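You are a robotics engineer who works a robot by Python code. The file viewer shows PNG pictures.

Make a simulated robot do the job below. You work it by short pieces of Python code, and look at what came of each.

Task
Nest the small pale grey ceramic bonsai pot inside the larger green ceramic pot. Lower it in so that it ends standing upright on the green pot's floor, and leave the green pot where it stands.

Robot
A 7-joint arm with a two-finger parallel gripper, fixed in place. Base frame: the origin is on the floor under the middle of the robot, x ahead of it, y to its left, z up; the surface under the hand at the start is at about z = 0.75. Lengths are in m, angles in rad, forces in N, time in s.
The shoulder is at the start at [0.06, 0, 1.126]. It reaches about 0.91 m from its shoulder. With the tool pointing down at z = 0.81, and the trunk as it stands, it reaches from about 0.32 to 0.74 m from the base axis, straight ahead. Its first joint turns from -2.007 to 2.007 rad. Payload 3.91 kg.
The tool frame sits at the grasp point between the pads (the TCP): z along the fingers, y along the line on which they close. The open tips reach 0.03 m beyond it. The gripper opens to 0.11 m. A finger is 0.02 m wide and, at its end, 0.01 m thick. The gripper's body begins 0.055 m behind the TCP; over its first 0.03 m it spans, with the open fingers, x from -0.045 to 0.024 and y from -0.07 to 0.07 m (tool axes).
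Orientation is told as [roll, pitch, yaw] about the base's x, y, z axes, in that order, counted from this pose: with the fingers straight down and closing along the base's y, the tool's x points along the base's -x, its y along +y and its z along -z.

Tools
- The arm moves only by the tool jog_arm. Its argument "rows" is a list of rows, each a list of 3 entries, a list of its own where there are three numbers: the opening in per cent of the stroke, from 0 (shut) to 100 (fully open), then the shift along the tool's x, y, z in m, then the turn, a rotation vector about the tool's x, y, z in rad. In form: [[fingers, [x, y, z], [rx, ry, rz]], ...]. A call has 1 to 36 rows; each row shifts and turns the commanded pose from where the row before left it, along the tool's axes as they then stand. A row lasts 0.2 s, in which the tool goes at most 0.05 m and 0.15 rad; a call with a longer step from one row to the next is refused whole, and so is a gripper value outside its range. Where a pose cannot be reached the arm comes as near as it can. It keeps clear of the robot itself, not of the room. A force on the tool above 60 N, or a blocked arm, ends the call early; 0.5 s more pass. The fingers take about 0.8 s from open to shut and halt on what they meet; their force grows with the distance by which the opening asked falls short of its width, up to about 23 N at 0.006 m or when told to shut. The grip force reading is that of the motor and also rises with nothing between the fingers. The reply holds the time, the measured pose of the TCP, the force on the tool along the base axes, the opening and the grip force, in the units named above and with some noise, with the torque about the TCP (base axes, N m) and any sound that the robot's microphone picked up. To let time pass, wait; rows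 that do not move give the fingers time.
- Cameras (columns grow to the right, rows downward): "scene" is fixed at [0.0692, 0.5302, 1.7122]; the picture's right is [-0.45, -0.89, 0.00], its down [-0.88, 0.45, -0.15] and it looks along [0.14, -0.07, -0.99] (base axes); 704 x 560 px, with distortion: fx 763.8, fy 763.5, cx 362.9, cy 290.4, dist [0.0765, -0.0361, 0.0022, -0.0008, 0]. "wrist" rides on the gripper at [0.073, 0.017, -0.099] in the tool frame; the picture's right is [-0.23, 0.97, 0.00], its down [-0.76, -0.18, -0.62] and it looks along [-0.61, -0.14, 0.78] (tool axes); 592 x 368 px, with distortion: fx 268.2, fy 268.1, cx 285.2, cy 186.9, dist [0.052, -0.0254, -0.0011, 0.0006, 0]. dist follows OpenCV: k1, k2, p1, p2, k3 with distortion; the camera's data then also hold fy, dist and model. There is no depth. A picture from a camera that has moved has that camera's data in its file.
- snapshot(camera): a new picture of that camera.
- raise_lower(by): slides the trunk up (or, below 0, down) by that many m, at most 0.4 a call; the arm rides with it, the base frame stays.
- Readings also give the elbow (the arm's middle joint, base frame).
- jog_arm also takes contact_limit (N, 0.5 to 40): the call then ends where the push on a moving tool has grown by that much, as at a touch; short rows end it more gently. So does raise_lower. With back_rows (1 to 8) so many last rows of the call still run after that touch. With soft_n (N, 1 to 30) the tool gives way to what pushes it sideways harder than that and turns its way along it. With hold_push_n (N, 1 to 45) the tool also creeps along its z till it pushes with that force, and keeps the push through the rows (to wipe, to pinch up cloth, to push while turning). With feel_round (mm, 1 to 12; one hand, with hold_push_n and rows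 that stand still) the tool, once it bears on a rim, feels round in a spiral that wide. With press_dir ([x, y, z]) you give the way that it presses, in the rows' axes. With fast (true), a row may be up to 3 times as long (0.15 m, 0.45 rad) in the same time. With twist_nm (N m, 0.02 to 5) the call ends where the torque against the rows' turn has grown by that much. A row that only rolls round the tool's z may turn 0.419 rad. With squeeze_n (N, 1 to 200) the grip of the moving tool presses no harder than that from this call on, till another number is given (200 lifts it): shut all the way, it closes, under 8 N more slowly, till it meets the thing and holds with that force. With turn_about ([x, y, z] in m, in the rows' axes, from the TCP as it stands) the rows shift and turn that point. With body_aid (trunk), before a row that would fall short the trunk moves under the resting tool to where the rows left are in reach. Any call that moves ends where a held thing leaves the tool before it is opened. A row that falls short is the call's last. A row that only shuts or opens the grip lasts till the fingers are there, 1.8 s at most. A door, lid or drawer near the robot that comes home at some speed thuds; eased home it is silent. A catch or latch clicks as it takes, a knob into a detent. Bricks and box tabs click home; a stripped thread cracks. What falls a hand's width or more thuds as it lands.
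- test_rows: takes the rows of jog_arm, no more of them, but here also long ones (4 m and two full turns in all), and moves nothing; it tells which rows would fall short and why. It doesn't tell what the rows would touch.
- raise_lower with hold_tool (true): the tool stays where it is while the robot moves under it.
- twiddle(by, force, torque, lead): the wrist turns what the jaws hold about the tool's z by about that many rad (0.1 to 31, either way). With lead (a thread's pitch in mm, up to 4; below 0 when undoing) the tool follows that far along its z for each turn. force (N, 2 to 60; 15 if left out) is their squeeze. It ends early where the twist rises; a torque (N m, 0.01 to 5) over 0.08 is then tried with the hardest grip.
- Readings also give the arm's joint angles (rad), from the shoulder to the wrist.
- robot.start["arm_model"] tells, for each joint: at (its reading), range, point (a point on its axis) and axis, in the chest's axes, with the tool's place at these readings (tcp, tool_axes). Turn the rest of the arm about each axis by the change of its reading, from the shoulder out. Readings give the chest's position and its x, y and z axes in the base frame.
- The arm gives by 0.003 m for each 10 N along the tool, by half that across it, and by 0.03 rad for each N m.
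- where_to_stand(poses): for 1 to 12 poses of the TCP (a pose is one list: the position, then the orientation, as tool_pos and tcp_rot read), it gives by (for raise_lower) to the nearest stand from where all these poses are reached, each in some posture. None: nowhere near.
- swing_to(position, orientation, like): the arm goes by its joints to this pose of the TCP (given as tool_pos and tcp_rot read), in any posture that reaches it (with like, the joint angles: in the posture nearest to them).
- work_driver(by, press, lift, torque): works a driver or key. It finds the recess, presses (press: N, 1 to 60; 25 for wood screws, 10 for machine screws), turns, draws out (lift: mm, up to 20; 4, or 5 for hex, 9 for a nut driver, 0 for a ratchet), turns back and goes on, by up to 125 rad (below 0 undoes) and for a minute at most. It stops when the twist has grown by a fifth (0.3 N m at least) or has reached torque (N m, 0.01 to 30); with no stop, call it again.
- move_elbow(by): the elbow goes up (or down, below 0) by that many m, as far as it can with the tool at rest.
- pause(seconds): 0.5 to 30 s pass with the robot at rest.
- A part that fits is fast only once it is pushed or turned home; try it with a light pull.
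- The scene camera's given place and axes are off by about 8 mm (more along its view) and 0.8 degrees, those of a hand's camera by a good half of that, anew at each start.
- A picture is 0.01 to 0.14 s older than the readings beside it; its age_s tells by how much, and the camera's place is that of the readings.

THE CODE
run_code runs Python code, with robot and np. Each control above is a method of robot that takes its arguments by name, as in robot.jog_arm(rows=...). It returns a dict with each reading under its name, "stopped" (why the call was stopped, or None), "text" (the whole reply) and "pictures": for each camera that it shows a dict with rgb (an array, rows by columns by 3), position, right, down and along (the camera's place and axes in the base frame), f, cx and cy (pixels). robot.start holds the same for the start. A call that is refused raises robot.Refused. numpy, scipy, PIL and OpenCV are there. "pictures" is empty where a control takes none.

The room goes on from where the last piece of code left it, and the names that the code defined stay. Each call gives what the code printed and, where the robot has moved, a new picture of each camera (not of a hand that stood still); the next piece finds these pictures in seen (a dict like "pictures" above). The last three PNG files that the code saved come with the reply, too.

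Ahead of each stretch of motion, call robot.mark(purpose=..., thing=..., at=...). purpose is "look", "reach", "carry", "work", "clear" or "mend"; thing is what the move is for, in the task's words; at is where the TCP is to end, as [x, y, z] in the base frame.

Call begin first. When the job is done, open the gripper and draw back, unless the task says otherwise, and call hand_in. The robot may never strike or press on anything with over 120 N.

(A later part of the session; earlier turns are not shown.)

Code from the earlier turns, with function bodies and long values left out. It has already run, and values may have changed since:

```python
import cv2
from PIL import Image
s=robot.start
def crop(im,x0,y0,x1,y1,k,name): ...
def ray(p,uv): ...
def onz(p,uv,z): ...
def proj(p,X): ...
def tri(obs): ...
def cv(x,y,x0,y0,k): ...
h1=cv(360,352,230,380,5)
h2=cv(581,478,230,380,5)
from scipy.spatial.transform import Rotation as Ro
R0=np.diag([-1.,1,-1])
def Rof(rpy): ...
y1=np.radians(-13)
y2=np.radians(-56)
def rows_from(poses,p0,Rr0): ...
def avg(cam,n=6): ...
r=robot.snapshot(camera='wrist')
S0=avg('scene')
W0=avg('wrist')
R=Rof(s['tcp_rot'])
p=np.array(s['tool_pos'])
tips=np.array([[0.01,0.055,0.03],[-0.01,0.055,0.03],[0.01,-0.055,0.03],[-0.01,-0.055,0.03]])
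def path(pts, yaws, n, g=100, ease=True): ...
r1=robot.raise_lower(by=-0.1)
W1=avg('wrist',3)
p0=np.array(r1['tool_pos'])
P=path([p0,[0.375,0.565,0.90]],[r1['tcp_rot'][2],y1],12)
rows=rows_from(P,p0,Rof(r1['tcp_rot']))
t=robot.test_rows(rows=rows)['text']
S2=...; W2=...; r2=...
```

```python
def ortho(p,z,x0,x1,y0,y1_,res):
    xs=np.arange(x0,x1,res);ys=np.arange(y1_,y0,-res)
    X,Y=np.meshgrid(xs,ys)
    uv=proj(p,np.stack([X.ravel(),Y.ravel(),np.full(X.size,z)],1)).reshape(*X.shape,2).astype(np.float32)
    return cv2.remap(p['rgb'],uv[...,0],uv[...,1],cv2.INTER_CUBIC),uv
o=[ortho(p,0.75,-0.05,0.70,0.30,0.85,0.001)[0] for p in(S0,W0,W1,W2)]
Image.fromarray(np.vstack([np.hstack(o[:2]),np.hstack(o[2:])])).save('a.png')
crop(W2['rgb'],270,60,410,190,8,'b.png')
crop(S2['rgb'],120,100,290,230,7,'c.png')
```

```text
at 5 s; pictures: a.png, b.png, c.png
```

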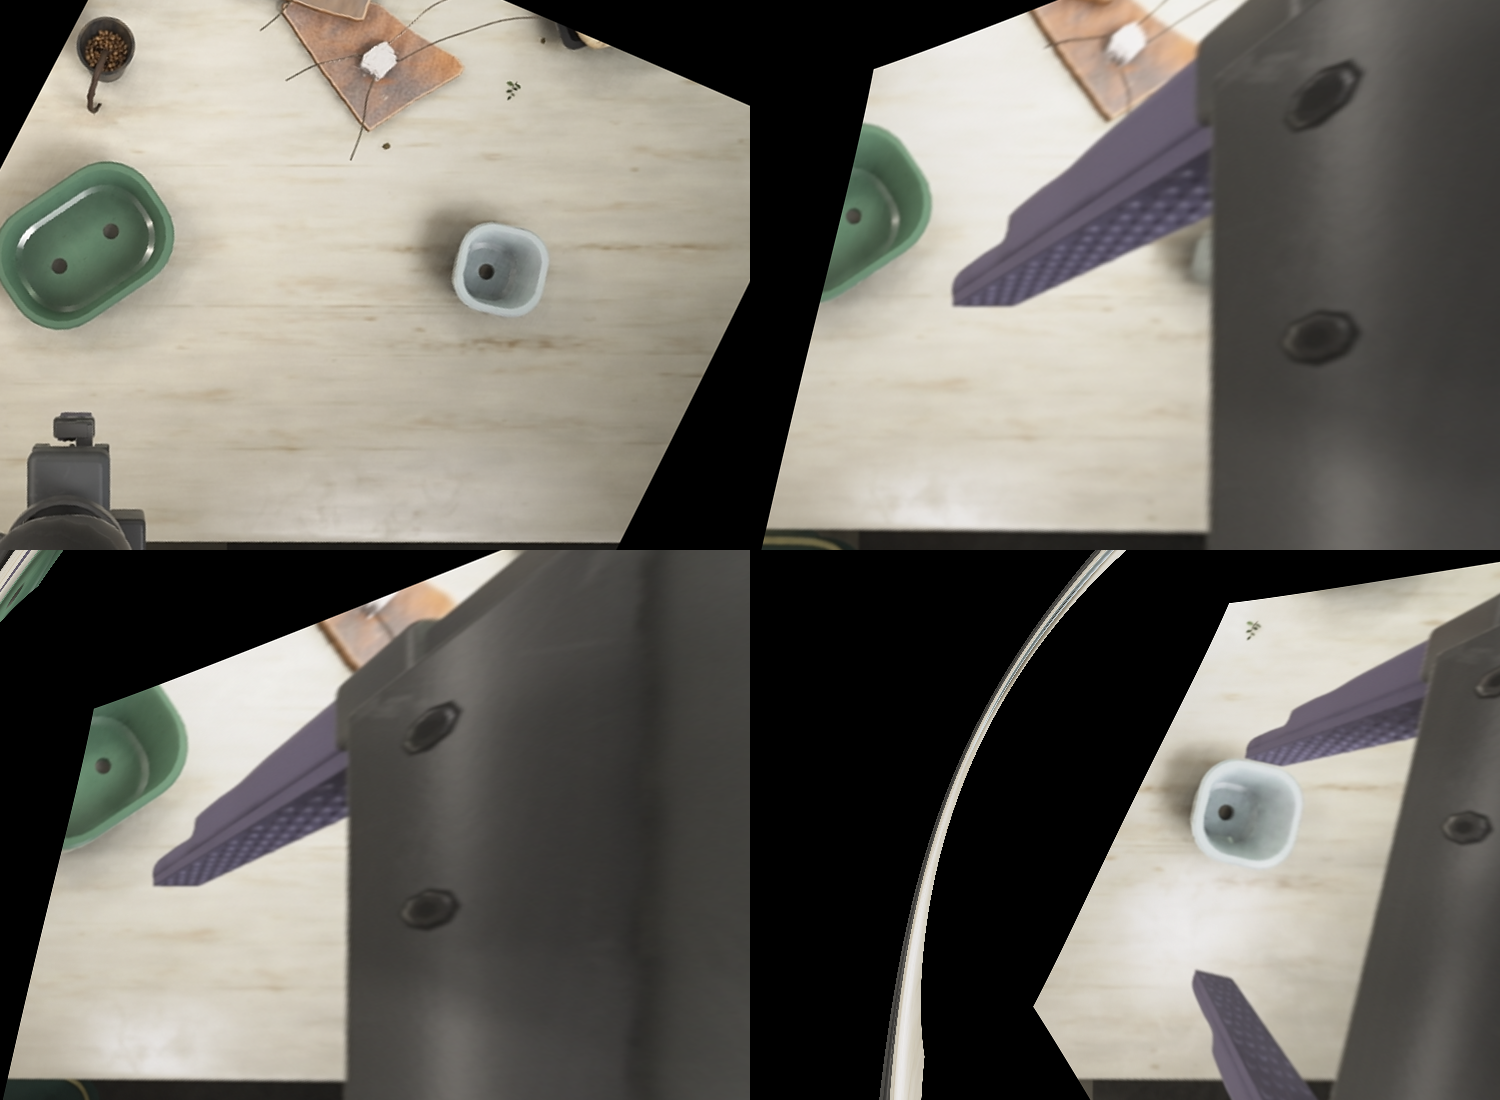

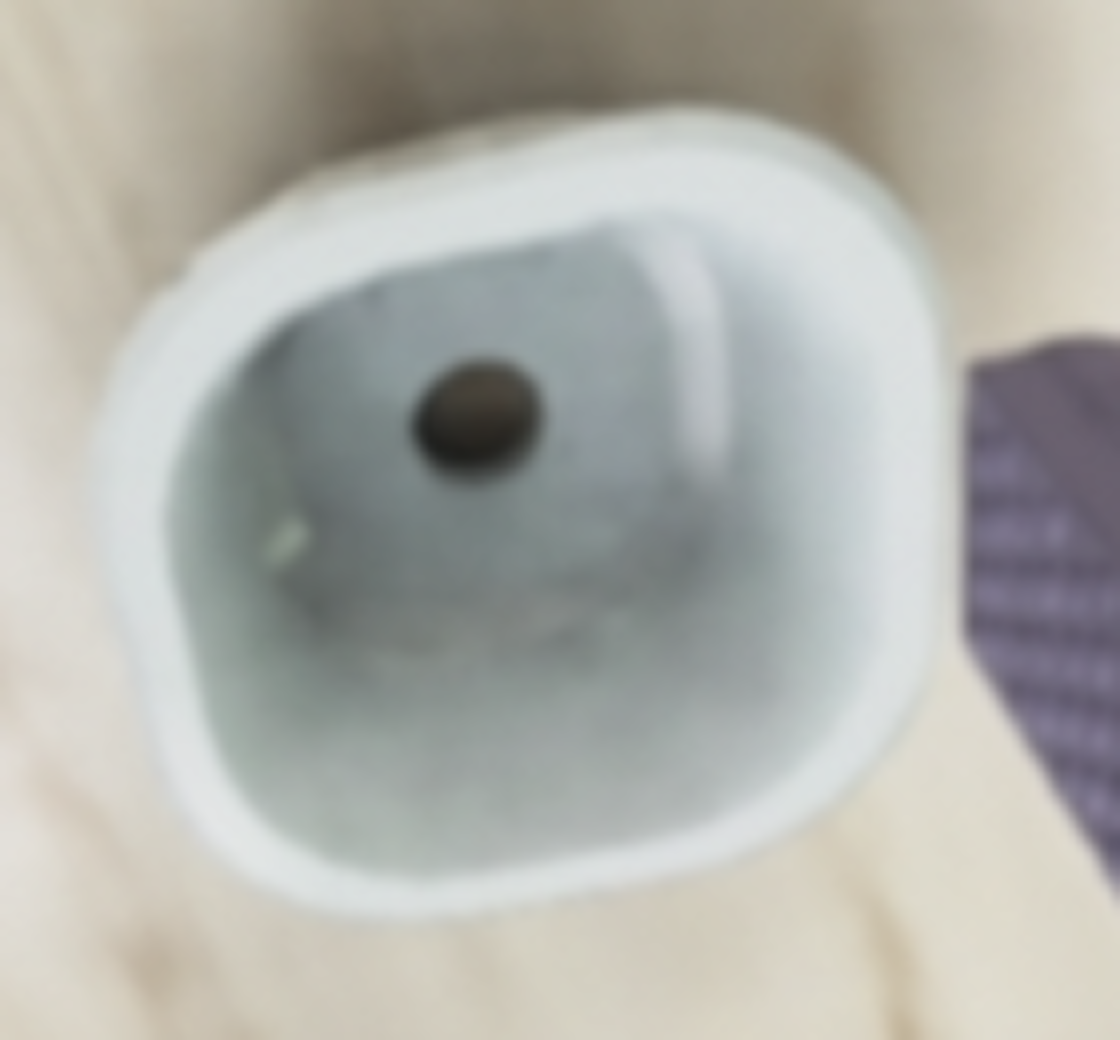

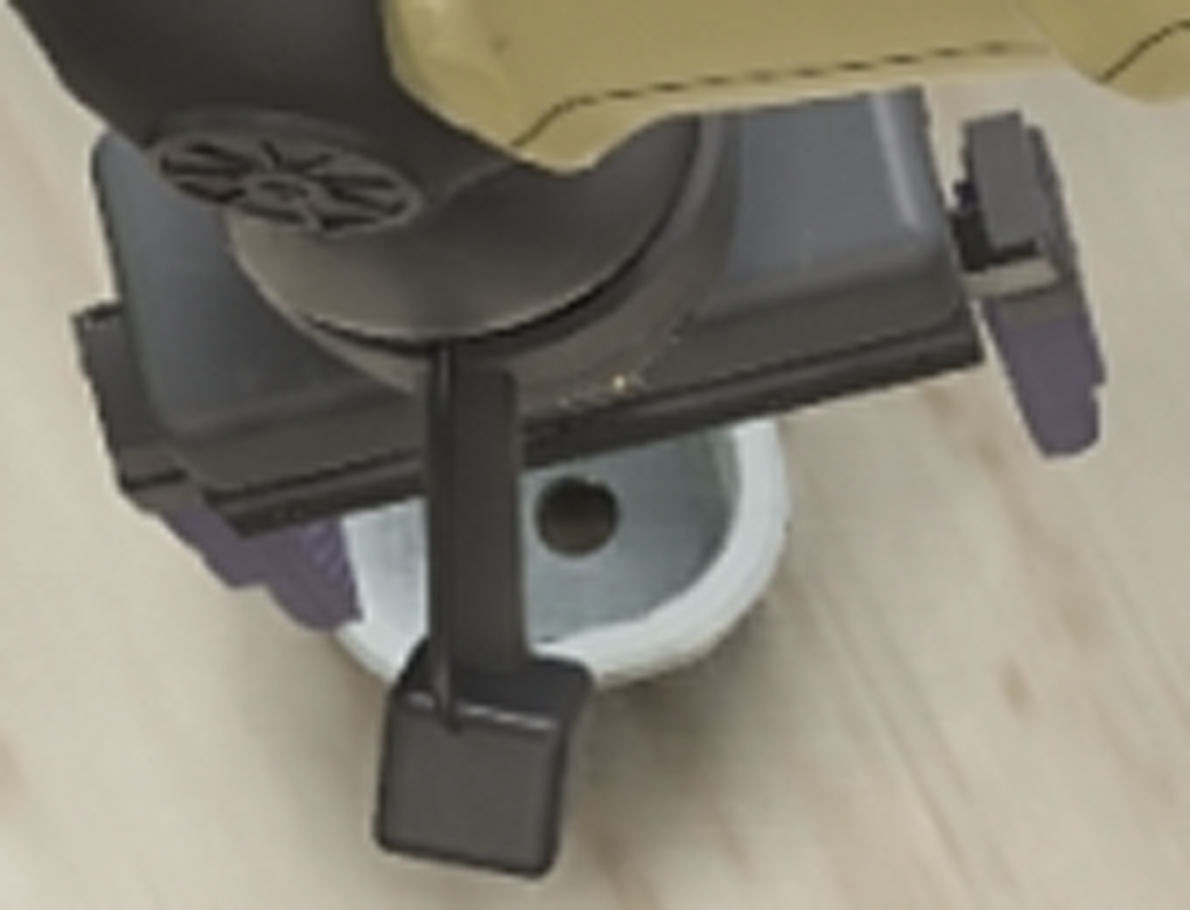

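```python
from scipy.optimize import least_squares
def feat(o):
    f=o.astype(np.float32)+1
    g=np.log(f[...,2])
    return cv2.GaussianBlur(g,(0,0),1.3)-cv2.GaussianBlur(g,(0,0),6)
ext=(-0.05,0.70,0.30,0.85,0.001)
oS,uvS=ortho(S0,0.75,*ext);fS=feat(oS)
def tmask(o):
    o=o.astype(int);return cv2.erode(((o[...,0]>140)&(o[...,0]>=o[...,2])).astype(np.uint8),np.ones((15,15)))
mS=tmask(oS)
Ws=[W0,W1,W2];matches=[]
for i,W in enumerate(Ws):
    oW,uvW=ortho(W,0.75,*ext);fW=feat(oW);mW=tmask(oW);h=22
    for y in range(50,500,22):
        for x in range(50,700,22):
            if not mW[y-h:y+h+1,x-h:x+h+1].all():continue
            xs,ys=x+8,y+11
            if not mS[ys-h:ys+h+1,xs-h:xs+h+1].all():continue
            c=cv2.matchTemplate(fS[ys-h-9:ys+h+10,xs-h-9:xs+h+10],fW[y-h:y+h+1,x-h:x+h+1],cv2.TM_CCOEFF_NORMED)
            _,m,_,(a,b)=cv2.minMaxLoc(c)
            if m>0.8 and 0<a<18 and 0<b<18:
                da=0.5*(c[b,a-1]-c[b,a+1])/(c[b,a-1]-2*c[b,a]+c[b,a+1]);db=0.5*(c[b-1,a]-c[b+1,a])/(c[b-1,a]-2*c[b,a]+c[b+1,a])
                X=[-0.05+(xs+a-9+da)*.001,0.85-(ys+b-9+db)*.001,0.75]
                matches.append((i,uvW[y,x].astype(float),proj(S0,X)[0]))
    print(i,len(matches))
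tool=[(np.array(r['tool_pos']),Rof(r['tcp_rot'])) for r in(s,r1,r2)]
def adj(p,d):
    q=dict(p);A=np.stack([p['right'],p['down'],p['along']],1)
    q['position']=p['position']+A@d[:3];B=A@Ro.from_rotvec(d[3:]).as_matrix()
    q['right'],q['down'],q['along']=B.T;return q
def sd(P,c,ang,a,b,r):
    d=P[:,:2]-c;u=np.abs(d@[np.cos(ang),np.sin(ang)])-(a-r);v=np.abs(d@[-np.sin(ang),np.cos(ang)])-(b-r)
    return np.hypot(np.maximum(u,0),np.maximum(v,0))+np.minimum(np.maximum(u,v),0)-r
C=lambda L,x0,y0,k:np.array([cv(*q,x0,y0,k) for q in L])
gS_in=C([(305,240),(400,213),(485,196),(570,212),(635,270),(667,370),(688,480),(665,560),(580,627),(480,645),(380,671),(300,650),(240,580),(212,480),(200,385),(230,295)],140,110,8)
gS_out=C([(270,210),(380,178),(500,154),(590,170),(670,235),(712,350),(165,370),(200,270),(185,510)],140,110,8)
gW_in=C([(385,272),(500,245),(600,220),(290,318),(200,410),(166,510),(190,660),(240,805),(330,865),(430,879),(600,855),(740,810),(850,705),(880,560),(878,400)],270,60,8)
gW_out=C([(95,480),(130,650),(200,850),(400,918),(620,890),(790,835),(915,690),(935,500)],270,60,8)
def greenedge(p,roi=None):
    im=p['rgb'].astype(float);g=(im[...,1]-im[...,0])
    k=4;g=cv2.resize(g,None,fx=k,fy=k,interpolation=cv2.INTER_CUBIC)
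    cs,_=cv2.findContours((g>17).astype(np.uint8),cv2.RETR_EXTERNAL,cv2.CHAIN_APPROX_NONE)
    cs=[c for c in cs if roi[0]<c[:,0,0].mean()/k<roi[1]]
    c=max(cs,key=cv2.contourArea)[:,0,:];c=(c+.5)/k-.5
    c=c[(c[:,1]>3)&(c[:,0]<im.shape[1]-4)]
    return c[::max(1,len(c)//40)]
GS=greenedge(S0,(250,400));G0=greenedge(W0,(400,590));G1=greenedge(W1,(400,590))
GS_in=C([(370,124),(470,157),(600,232),(730,310),(800,450),(760,585),(680,705),(560,750),(450,705),(320,630),(180,540),(122,410),(160,260),(250,160)],230,380,5)
tipsW=C([(1003,103),(1003,238),(163,275),(226,387)],140,80,4)
tipsS=C([(360,617)],120,100,7)
hG=[cv(471,48,350,0,4),cv(1307,64,0,0,2.5)]
def res(x,verbose=False):
    S=adj(S0,x[:6]);W=[adj(w,x[6:12]) for w in Ws];zt=x[12];o={}
    o['prior']=np.r_[x[:3]/[.006,.006,.01],x[3:6]/.01,x[6:9]/.003,x[9:12]/.006,(zt-.75)/.01,x[33]/.001,x[34]/.001]
    o['tab']=np.concatenate([(onz(W[i],[m[1] for m in matches if m[0]==i],zt)-onz(S,[m[2] for m in matches if m[0]==i],zt))[:,:2].__truediv__([.003,.0012]).ravel() for i in range(3)])
    T=tips.copy();T[:,1]=np.sign(T[:,1])*(0.05485+x[33]);T[:,2]+=x[34]
    o['tips']=(proj(W[2],tool[2][0]+T@tool[2][1].T)-tipsW).ravel()/1.0
    o['tipS']=(proj(S,tool[2][0]+T[:1]@tool[2][1].T)-tipsS).ravel()/1.0
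    c,zr,ang,a,r,w,zh=x[13:15],x[15],x[16],x[17],x[18],x[19],x[20]
    o['grey']=np.r_[sd(onz(S,gS_in,zr),c,ang,a-w,a-w,r-w),sd(onz(W[2],gW_in,zr),c,ang,a-w,a-w,r-w),sd(onz(S,gS_out,zr),c,ang,a,a,r),sd(onz(W[2],gW_out,zr),c,ang,a,a,r)]/.0008
    o['ghole']=np.r_[proj(S,[*c,zh])[0]-cv(498,510,140,110,8),proj(W[2],[*c,zh])[0]-cv(477,421,270,60,8)]/.5
    c,zr,ang,a,b,r,w,zh,dh=x[21:23],*x[23:31]
    o['green']=np.concatenate([sd(onz(p,g,zr),c,ang,a,b,r) for p,g in((S,GS),(W[0],G0),(W[1],G1))]+[sd(onz(S,GS_in,zr),c,ang,a-w,b-w,r-w)])/.0015
    e=np.array([np.cos(ang),np.sin(ang)])*dh
    o['Ghole']=np.r_[proj(S,[*(c+e),zh])[0]-h1,proj(S,[*(c-e),zh])[0]-h2,proj(W[0],[*(c+e),zh])[0]-hG[0],proj(W[1],[*(c+e),zh])[0]-hG[1]]/.7
    X=[x[31],x[32],zt+.002]
    o['sprig']=np.r_[proj(S,X)[0]-[64.3,217.5],proj(W[2],X)[0]-cv(1380,113,0,0,2.5)]/1.5
    if verbose:print({k:round(float(np.sqrt(np.mean(v**2))),2) for k,v in o.items()})
    return np.concatenate(list(o.values()))
x0=np.r_[np.zeros(12),.75,.422,.587,.80,-.22,.041,.025,.006,.76,.028,.612,.80,.59,.087,.063,.04,.008,.76,.03,.45,.77,0,0]
f=least_squares(res,x0,loss='soft_l1',x_scale=0.01);x=f.x;res(x,True)
sg=np.sqrt(np.diag(np.linalg.inv(f.jac.T@f.jac)))
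print('scene',x[:6],'wrist',x[6:12],'table',x[12],sg[12],x[33:]);print('grey',x[13:21],sg[13:21]);print('green',x[21:31],sg[21:31])
```

```text
0 104
1 144
2 167
{'prior': 0.61, 'tab': 0.3, 'tips': 0.67, 'tipS': 0.8, 'grey': 0.63, 'ghole': 0.48, 'green': 2.73, 'Ghole': 0.65, 'sprig': 0.58}
scene [-0.0002  0.0105 -0.0007 -0.003  -0.0052  0.0052] wrist [ 0.0007  0.0009  0.0004 -0.0015 -0.0007 -0.0012] table 0.7475680435845607 0.002054150816658001 [ 0.0012 -0.    ]
grey [ 0.4241  0.5876  0.7968 -0.239   0.042   0.031   0.0064  0.7562] [0.0014 0.0007 0.0025 0.0217 0.0004 0.0011 0.0003 0.0029]
green [0.0263 0.6126 0.7955 0.5778 0.0845 0.062  0.0501 0.0068 0.7581 0.0307] [0.0013 0.0008 0.0021 0.0074 0.0005 0.0003 0.0011 0.0005 0.0023 0.0006]
at 5 s; pictures: none, as the robot has not moved
```

```python
def rr(c,ang,a,b,r,z):
    P=[]
    for k,(sx,sy) in enumerate([(1,1),(-1,1),(-1,-1),(1,-1)]):
        for t in np.linspace(0,np.pi/2,10)+k*np.pi/2:P.append([sx*(a-r)+r*np.cos(t),sy*(b-r)+r*np.sin(t)])
    P=np.array(P)@np.array([[np.cos(ang),np.sin(ang)],[-np.sin(ang),np.cos(ang)]])+c
    return np.c_[P,np.full(len(P),z)]
def over(p,curves,box,k,pts=None):
    x0,y0,x1,y1_=box
    c=cv2.resize(p['rgb'][y0:y1_,x0:x1],None,fx=k,fy=k,interpolation=cv2.INTER_CUBIC)
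    for cu in curves:
        uv=(proj(p,cu)-[x0,y0]+.5)*k-.5
        cv2.polylines(c,[uv.round().astype(np.int32)],True,(255,0,0),1,cv2.LINE_AA)
    if pts is not None:
        for u in (pts-[x0,y0]+.5)*k-.5:cv2.circle(c,tuple(int(v) for v in u),2,(0,0,255),-1)
    return c
def show():
    S=adj(S0,x[:6]);W=[adj(w,x[6:12]) for w in Ws]
    G=[rr(x[21:23],*x[24:28],x[23])]
    g=[rr(x[13:15],x[16],x[17],x[17],x[18],x[15]),rr(x[13:15],x[16],x[17]-x[19],x[17]-x[19],x[18]-x[19],x[15])]
    Image.fromarray(np.hstack([over(S,G,(230,380,410,550),3,GS),over(W[0],G,(390,0,570,170),3,G0),over(W[1],G,(412,0,592,170),3,G1)])).save('a.png')
    Image.fromarray(np.hstack([over(S,g,(135,100,265,230),5),over(W[2],g,(270,60,400,190),5)])).save('b.png')
show()
```

```text
at 5 s; pictures: a.png, b.png
```

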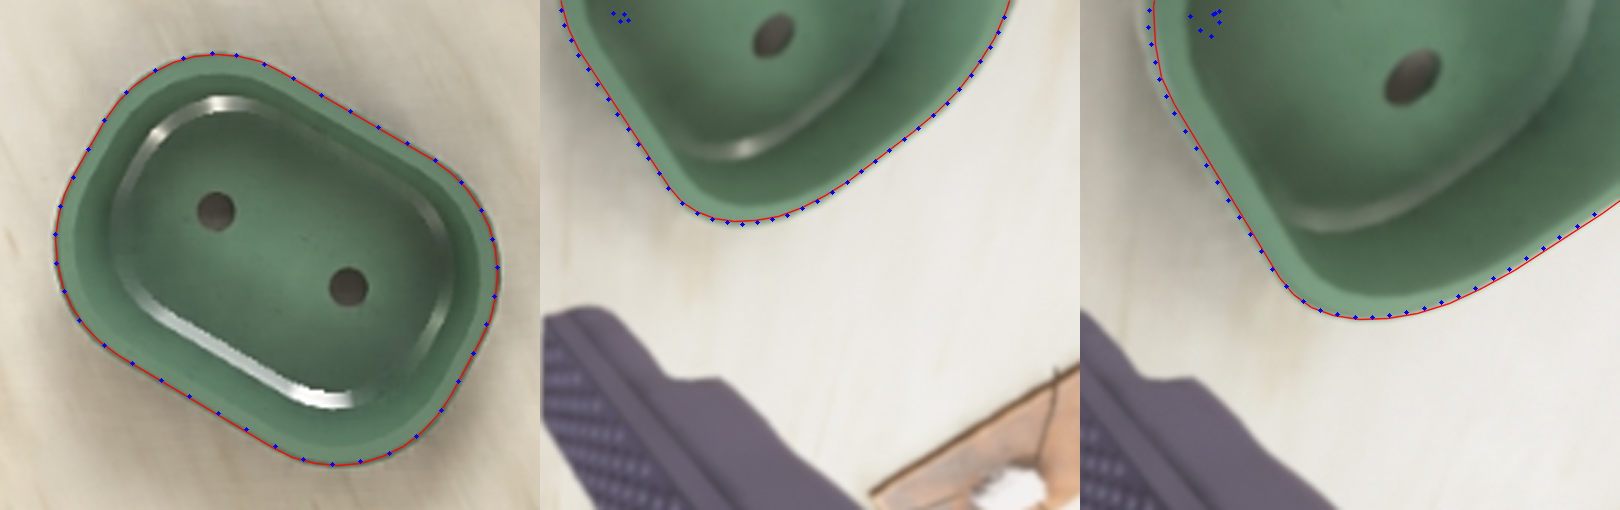

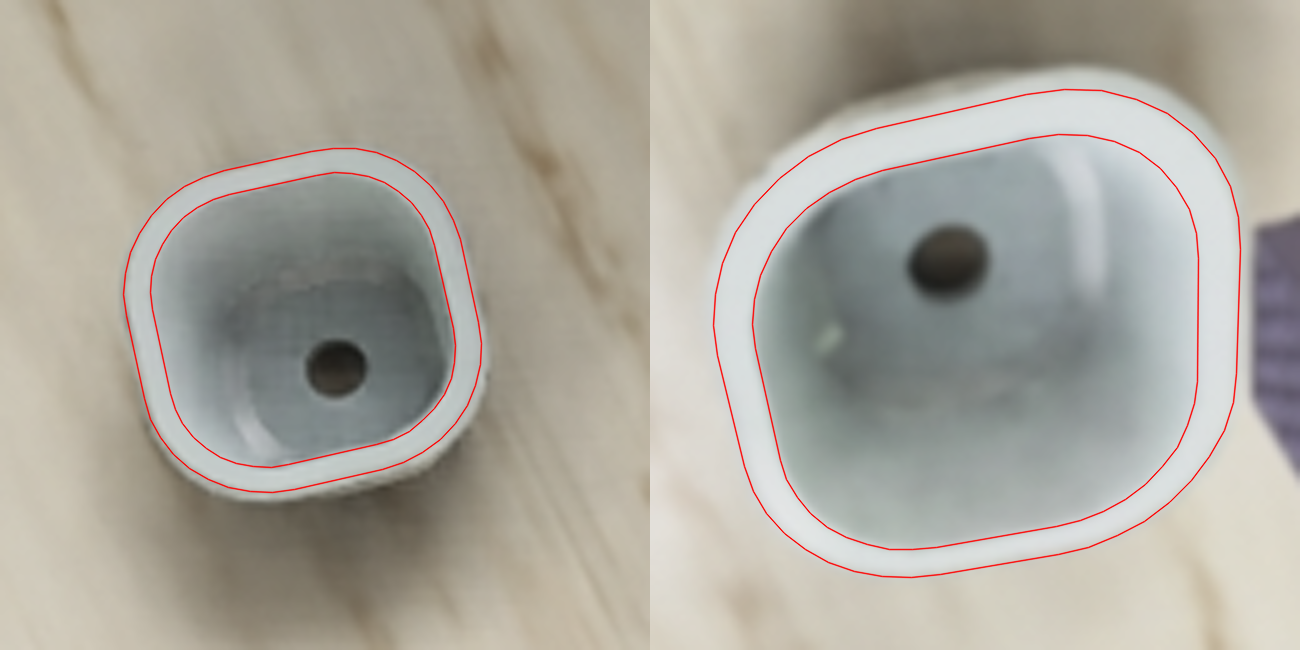

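```python
W=[adj(w,x[6:12]) for w in Ws]
G0=G0[np.abs(sd(onz(W[0],G0,x[23]),x[21:23],*x[24:28]))<.005];G1=G1[np.abs(sd(onz(W[1],G1,x[23]),x[21:23],*x[24:28]))<.005]
f=least_squares(res,x,loss='soft_l1',x_scale=0.01);x=f.x;res(x,True)
print('table',x[12],'grey',x[13:21],'green',x[21:31])
gp=np.array([x[13],x[14],x[15]+0.003]);y1=x[16]
p0=np.array(r2['tool_pos'])
P=path([p0,[gp[0],gp[1],0.89],[gp[0],gp[1],0.87],gp],[r2['tcp_rot'][2],y1],11)
for q in P:print(q[1])
rows=rows_from(P,p0,Rof(r2['tcp_rot']))
t=robot.test_rows(rows=rows)['text'];print(t)
if 'every row' in t:
    robot.mark(purpose='reach',thing='small pale grey ceramic bonsai pot',at=gp.tolist())
    r3=robot.jog_arm(rows=rows);print(r3['text'])
    W3=avg('wrist',3)
    g=[rr(x[13:15],x[16],x[17],x[17],x[18],x[15]),rr(x[13:15],x[16],x[17]-x[19],x[17]-x[19],x[18]-x[19],x[15]),rr(x[13:15],0,.007,.007,.007,x[20])]
    Image.fromarray(over(adj(W3,x[6:12]),g,(100,30,500,290),3)).save('a.png')
```

```text
{'prior': 0.58, 'tab': 0.3, 'tips': 0.66, 'tipS': 0.9, 'grey': 0.63, 'ghole': 0.51, 'green': 0.37, 'Ghole': 0.57, 'sprig': 0.6}
table 0.7474590467397322 grey [ 0.4242  0.5876  0.7966 -0.2387  0.042   0.0311  0.0064  0.756 ] green [0.0264 0.6126 0.7947 0.5875 0.0848 0.0621 0.0501 0.0069 0.7577 0.0308]
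[0.3814 0.5656 0.9001]
[0.3893 0.5697 0.8977]
[0.3996 0.575  0.8933]
[0.4103 0.5805 0.8854]
[0.4183 0.5846 0.8724]
[0.4222 0.5866 0.8567]
[0.4236 0.5873 0.841 ]
[0.4241 0.5875 0.8264]
[0.4242 0.5876 0.8141]
[0.4242 0.5876 0.8048]
[0.4242 0.5876 0.7996]
every row is in reach
time: 8.0
tool_pos: [0.4215, 0.5875, 0.7988]
tcp_rot: [-0.001, 0.006, -0.242]
wrist_force: [-0.3, 0.7, 0.5]
ft_torque: [-0.01, 0.0, 0.03]
width: 0.1097
grasp_force: 0.1
joint angles: [-1.028, 1.335, -0.047, 0.6, 0.054, 1.21, 1.241]
elbow: [0.2598, 0.3279, 1.0804]
joints allow a turn about the tool's z of: [1.92, -4.538]
trunk travel left (down, up): [-0.611, 0.379]
chest position: [-0.0002, 0.0007, 1.0244]
chest axes: [[1.0, 0.0008, -0.0001], [-0.0008, 1.0, -0.0001], [0.0001, 0.0001, 1.0]]
at 8 s; pictures: scene, wrist, a.png
```

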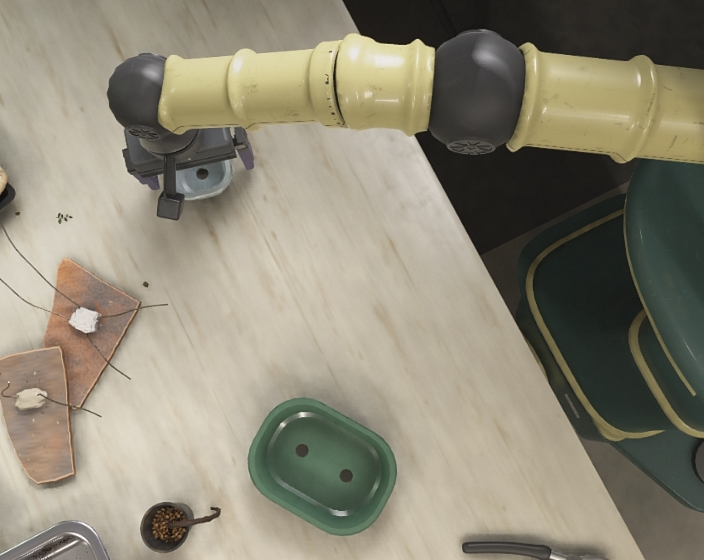

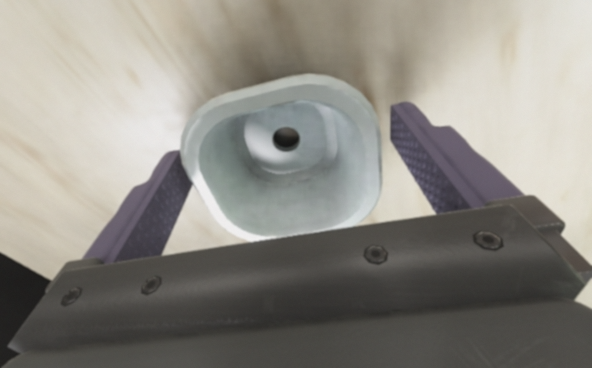

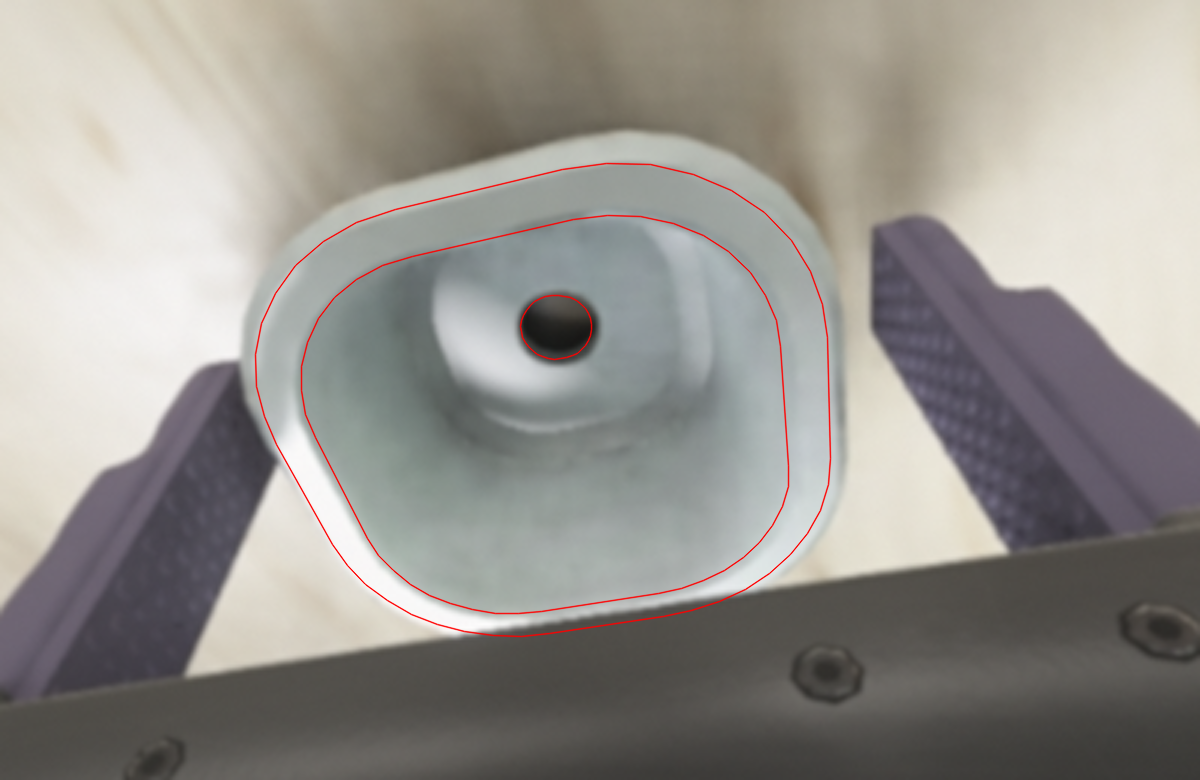

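```python
R3=Rof(r3['tcp_rot']);d=R3.T@(np.array([x[13],x[14],r3['tool_pos'][2]])-r3['tool_pos']);print(d)
r4=robot.jog_arm(rows=[[92,d.tolist(),[0,0,0]],[0,[0,0,0],[0,0,0]]],squeeze_n=20)
print(r4['text'])
W4=avg('wrist',3)
Image.fromarray(over(adj(W4,x[6:12]),g,(100,30,500,290),3)).save('a.png')
```

```text
[-0.0026  0.0008 -0.    ]
time: 10.0
tool_pos: [0.4264, 0.5882, 0.7982]
tcp_rot: [-0.002, 0.006, -0.242]
wrist_force: [1.6, 0.0, 0.8]
ft_torque: [-0.08, 0.05, 0.02]
width: 0.0807
grasp_force: 18.1
joint angles: [-1.025, 1.346, -0.047, 0.579, 0.052, 1.223, 1.239]
elbow: [0.2641, 0.3298, 1.0777]
joints allow a turn about the tool's z of: [1.92, -4.363]
trunk travel left (down, up): [-0.611, 0.379]
chest position: [0.0002, 0.0009, 1.0256]
chest axes: [[1.0, -0.0001, -0.0003], [0.0001, 1.0, -0.0001], [0.0003, 0.0001, 1.0]]
at 10 s; pictures: scene, wrist, a.png
```

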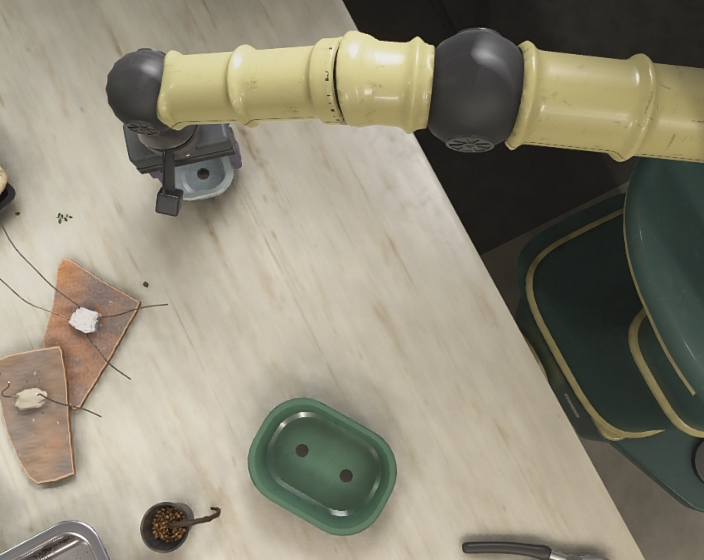

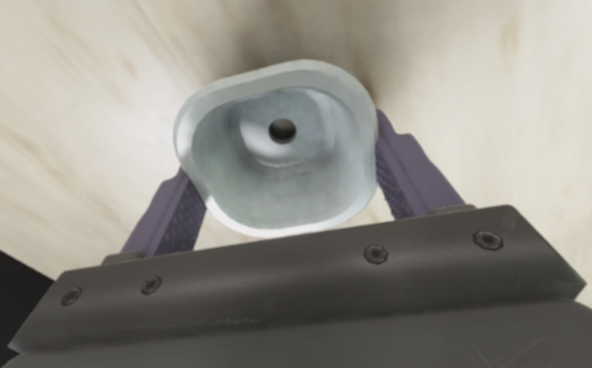

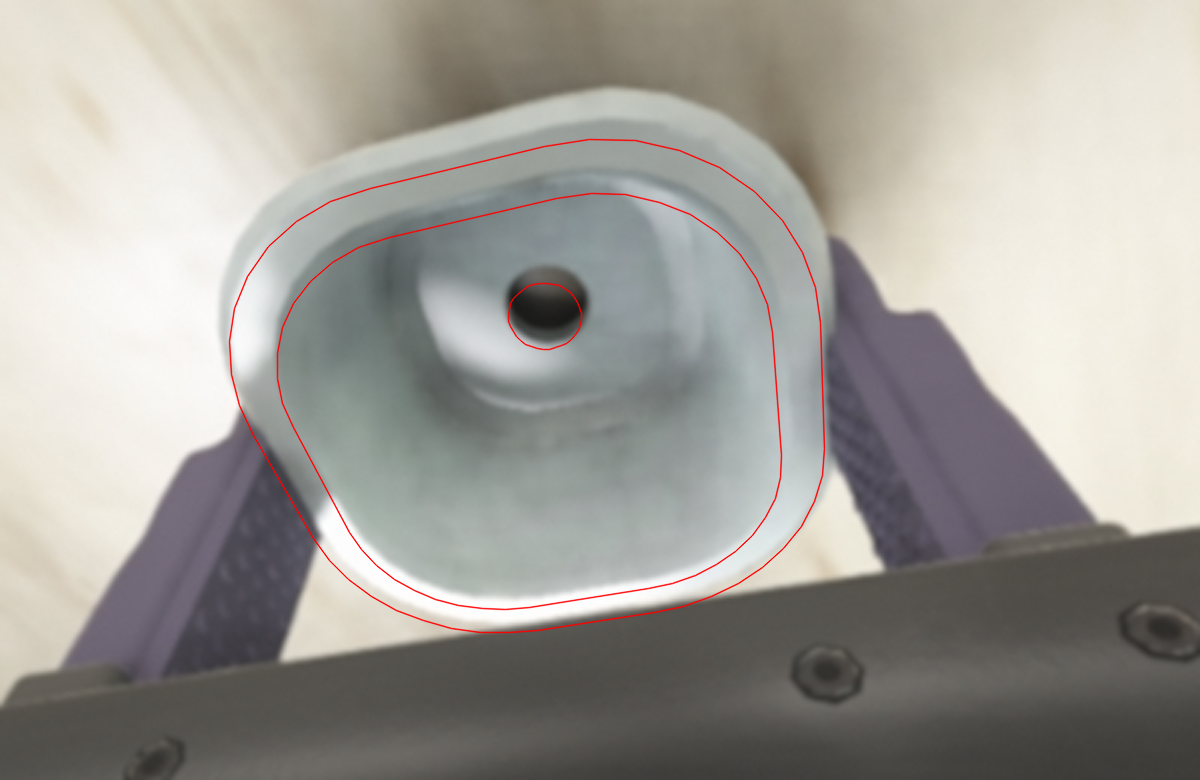

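```python
crop(W3['rgb'],160,45,400,250,5,'a.png');crop(W4['rgb'],160,45,400,250,5,'b.png')
S4=avg('scene',3);crop(S4['rgb'],130,120,260,230,8,'c.png')
```

```text
at 10 s; pictures: a.png, b.png, c.png
```

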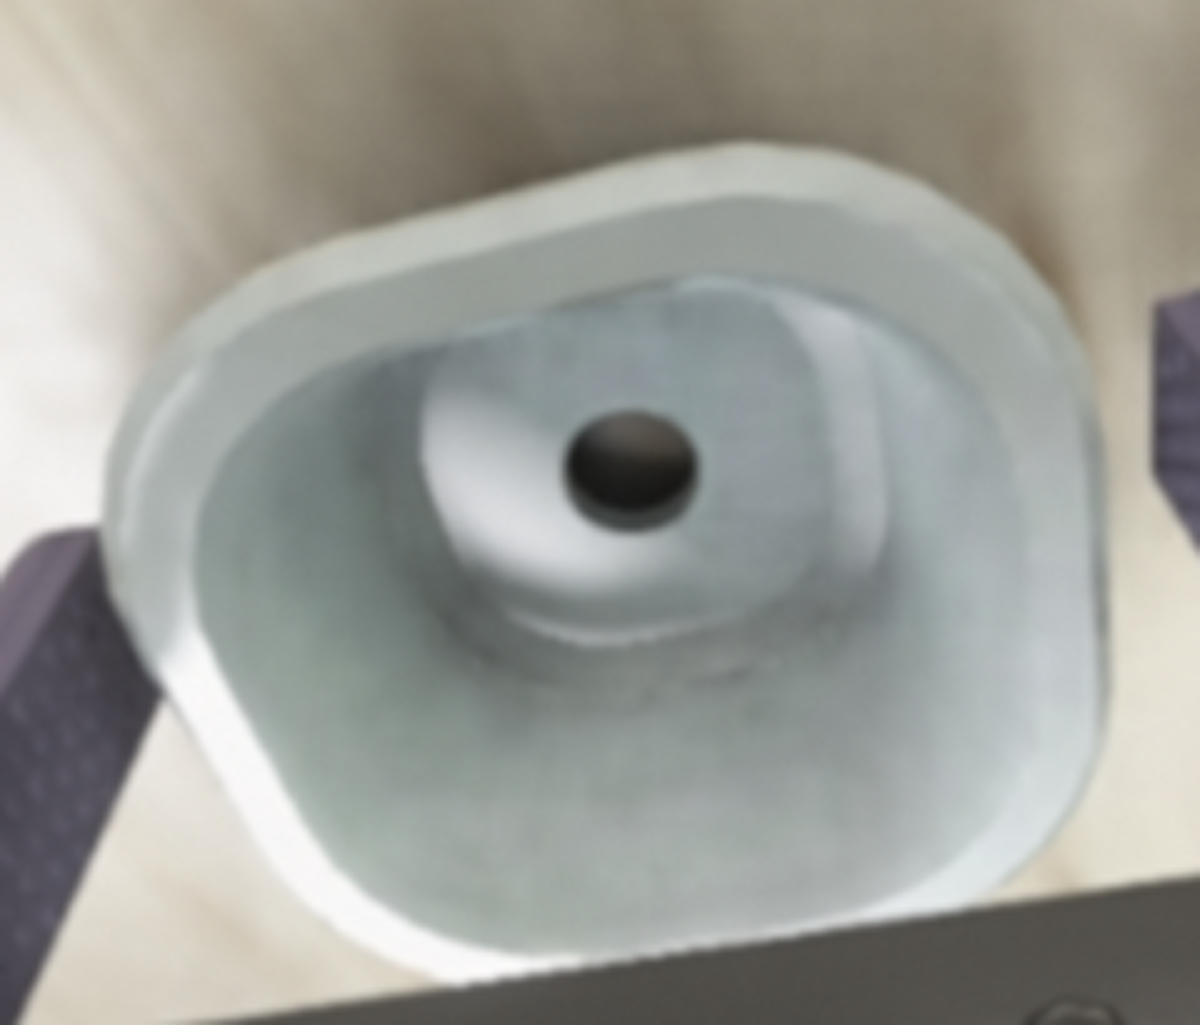

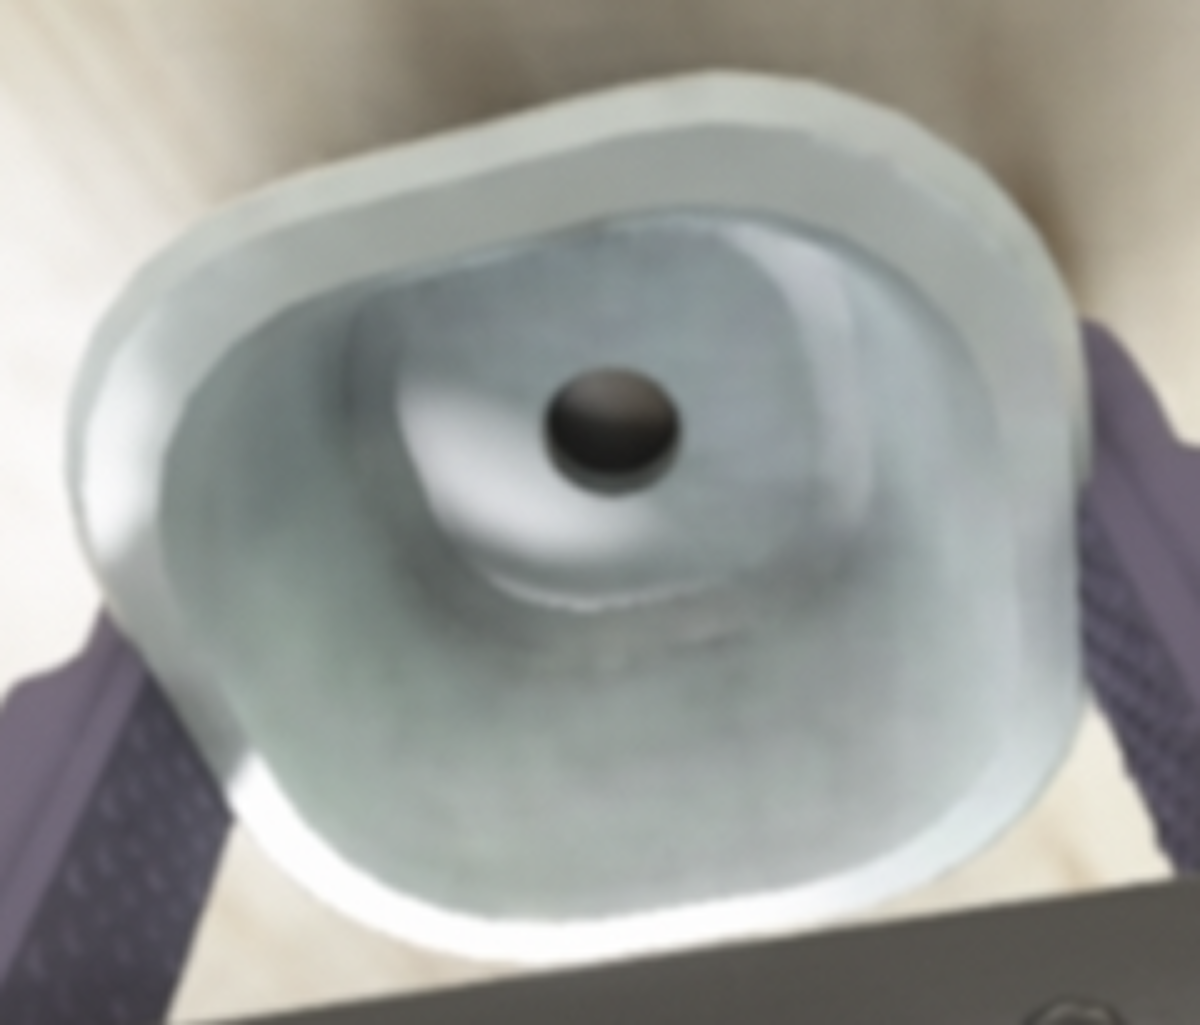

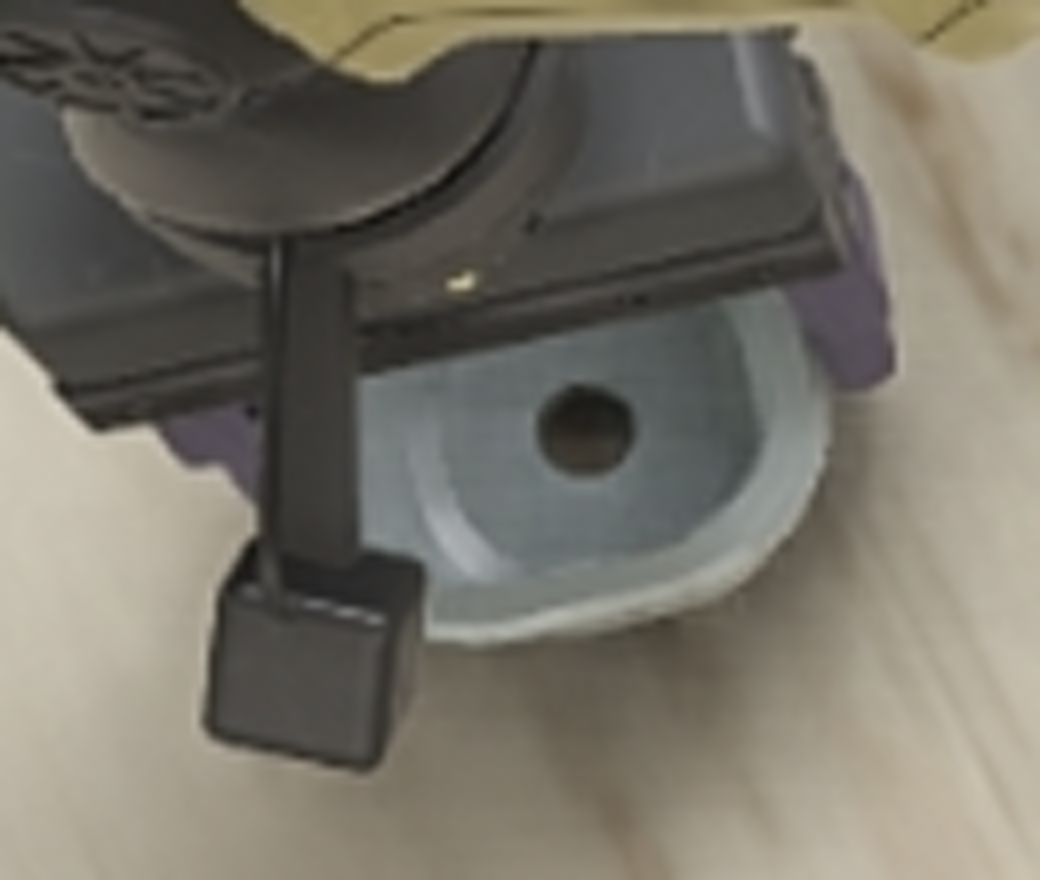

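```python
def camtool():
    w=adj(W0,x[6:12]);p,R=tool[0];q=dict(w)
    A=np.stack([W0['right'],W0['down'],W0['along']],1)
    q['position']=np.array([0.073,0.017,-0.099])+R.T@A@x[6:9]
    for k in('right','down','along'):q[k]=R.T@w[k]
    return q
CT=camtool()
def inhand(inn,out,hole):
    def rs(v):
        Rp=Ro.from_rotvec(v[3:6]).as_matrix();q=dict(CT);q['position']=Rp.T@(CT['position']-v[:3])
        for k in('right','down','along'):q[k]=Rp.T@CT[k]
        a,r,w=x[17],x[18],x[19]
        return np.r_[sd(onz(q,inn,0),[0,0],0,a-w,a-w,r-w)/.0005,sd(onz(q,out,0),[0,0],0,a,a,r)/.0005,(proj(q,[0,0,x[15]-x[20]])[0]-hole)/.5]
    ff=least_squares(rs,np.zeros(6),x_scale=.01);return ff.x,np.sqrt(np.mean(ff.fun**2))
v4,e=inhand(C([(680,206),(550,232),(350,285),(230,350),(162,480),(190,620),(270,770),(370,880),(520,920),(750,895),(900,845),(1012,700),(1000,420),(900,265),(800,218)],160,45,5),C([(720,122),(550,155),(300,220),(82,470),(230,795),(340,910),(520,963),(780,930)],160,45,5),cv(612,430,160,45,5))
print(v4,e)
y2=x[24]-np.pi/2
R2=Rof([0,0,y2]);off=R2@np.array([v4[0],v4[1],0])
hov=np.array([x[21]-off[0],x[22]-off[1],0.862]);print(hov,y2)
p0=np.array([0.4254,0.588,0.7985]);Rs=Rof([-0.001,0.003,-0.242])
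P=path([p0,p0+[0,0,0.13],p0+[-0.08,0,0.13],hov+[0.08,0,0.05],hov+[0,0,0.06],hov],[-0.242,y2],22,g=0)
for q in P:print(q[1])
rows=rows_from(P,p0,Rs)
t=robot.test_rows(rows=rows+[[0,[0,0,0.06],[0,0,0]]])['text'];print(t)
if 'every row' in t and np.abs(v4[3:]).max()<0.08:
    robot.mark(purpose='carry',thing='small pale grey ceramic bonsai pot',at=[hov[0],hov[1],0.809])
    r5=robot.jog_arm(rows=rows);print(r5['text'])
    W5=avg('wrist',4);S5=avg('scene',2)
    G=[rr(x[21:23],*x[24:28],x[23]),rr(x[21:23],x[24],*(x[25:28]-x[28]),x[23])]
    Image.fromarray(over(adj(W5,x[6:12]),G,(80,0,520,270),3)).save('a.png')
    crop(W5['rgb'],160,45,400,250,5,'b.png');crop(S5['rgb'],130,330,480,560,4,'c.png')
```

```text
[ 0.0037 -0.0004 -0.0001  0.0007  0.0007 -0.0106] 0.750852726156892
[0.0287 0.6098 0.862 ] -0.9833074613654562
[0.4253 0.588  0.8062]
[0.4246 0.588  0.8181]
[0.4223 0.588  0.8335]
[0.4169 0.5882 0.8515]
[0.4059 0.5886 0.8702]
[0.3881 0.5894 0.8864]
[0.3647 0.5905 0.8983]
[0.338  0.592  0.9062]
[0.3094 0.5937 0.9113]
[0.2796 0.5956 0.9143]
[0.2493 0.5975 0.9158]
[0.219  0.5994 0.9162]
[0.189  0.6013 0.9157]
[0.16   0.6031 0.9144]
[0.1322 0.6048 0.9123]
[0.1061 0.6063 0.9094]
[0.0823 0.6076 0.9053]
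[0.0613 0.6086 0.8997]
[0.0443 0.6093 0.8917]
[0.0334 0.6097 0.8808]
[0.0293 0.6097 0.8697]
[0.0287 0.6098 0.862 ]
every row is in reach
time: 15.0
tool_pos: [0.0263, 0.6102, 0.8626]
tcp_rot: [-0.006, 0.002, -0.98]
wrist_force: [-0.3, -0.3, -2.3]
ft_torque: [-0.02, 0.01, 0.04]
width: 0.0807
grasp_force: 18.3
joint angles: [-1.735, 0.958, -0.213, 1.257, 0.22, 0.949, 2.461]
elbow: [0.0137, 0.336, 1.22]
joints allow a turn about the tool's z of: [0.524, -6.283]
trunk travel left (down, up): [-0.611, 0.379]
chest position: [-0.0001, 0.0012, 1.0256]
chest axes: [[1.0, 0.0001, -0.0001], [-0.0001, 1.0, -0.0004], [0.0001, 0.0004, 1.0]]
at 15 s; pictures: scene, wrist, a.png, b.png, c.png
```

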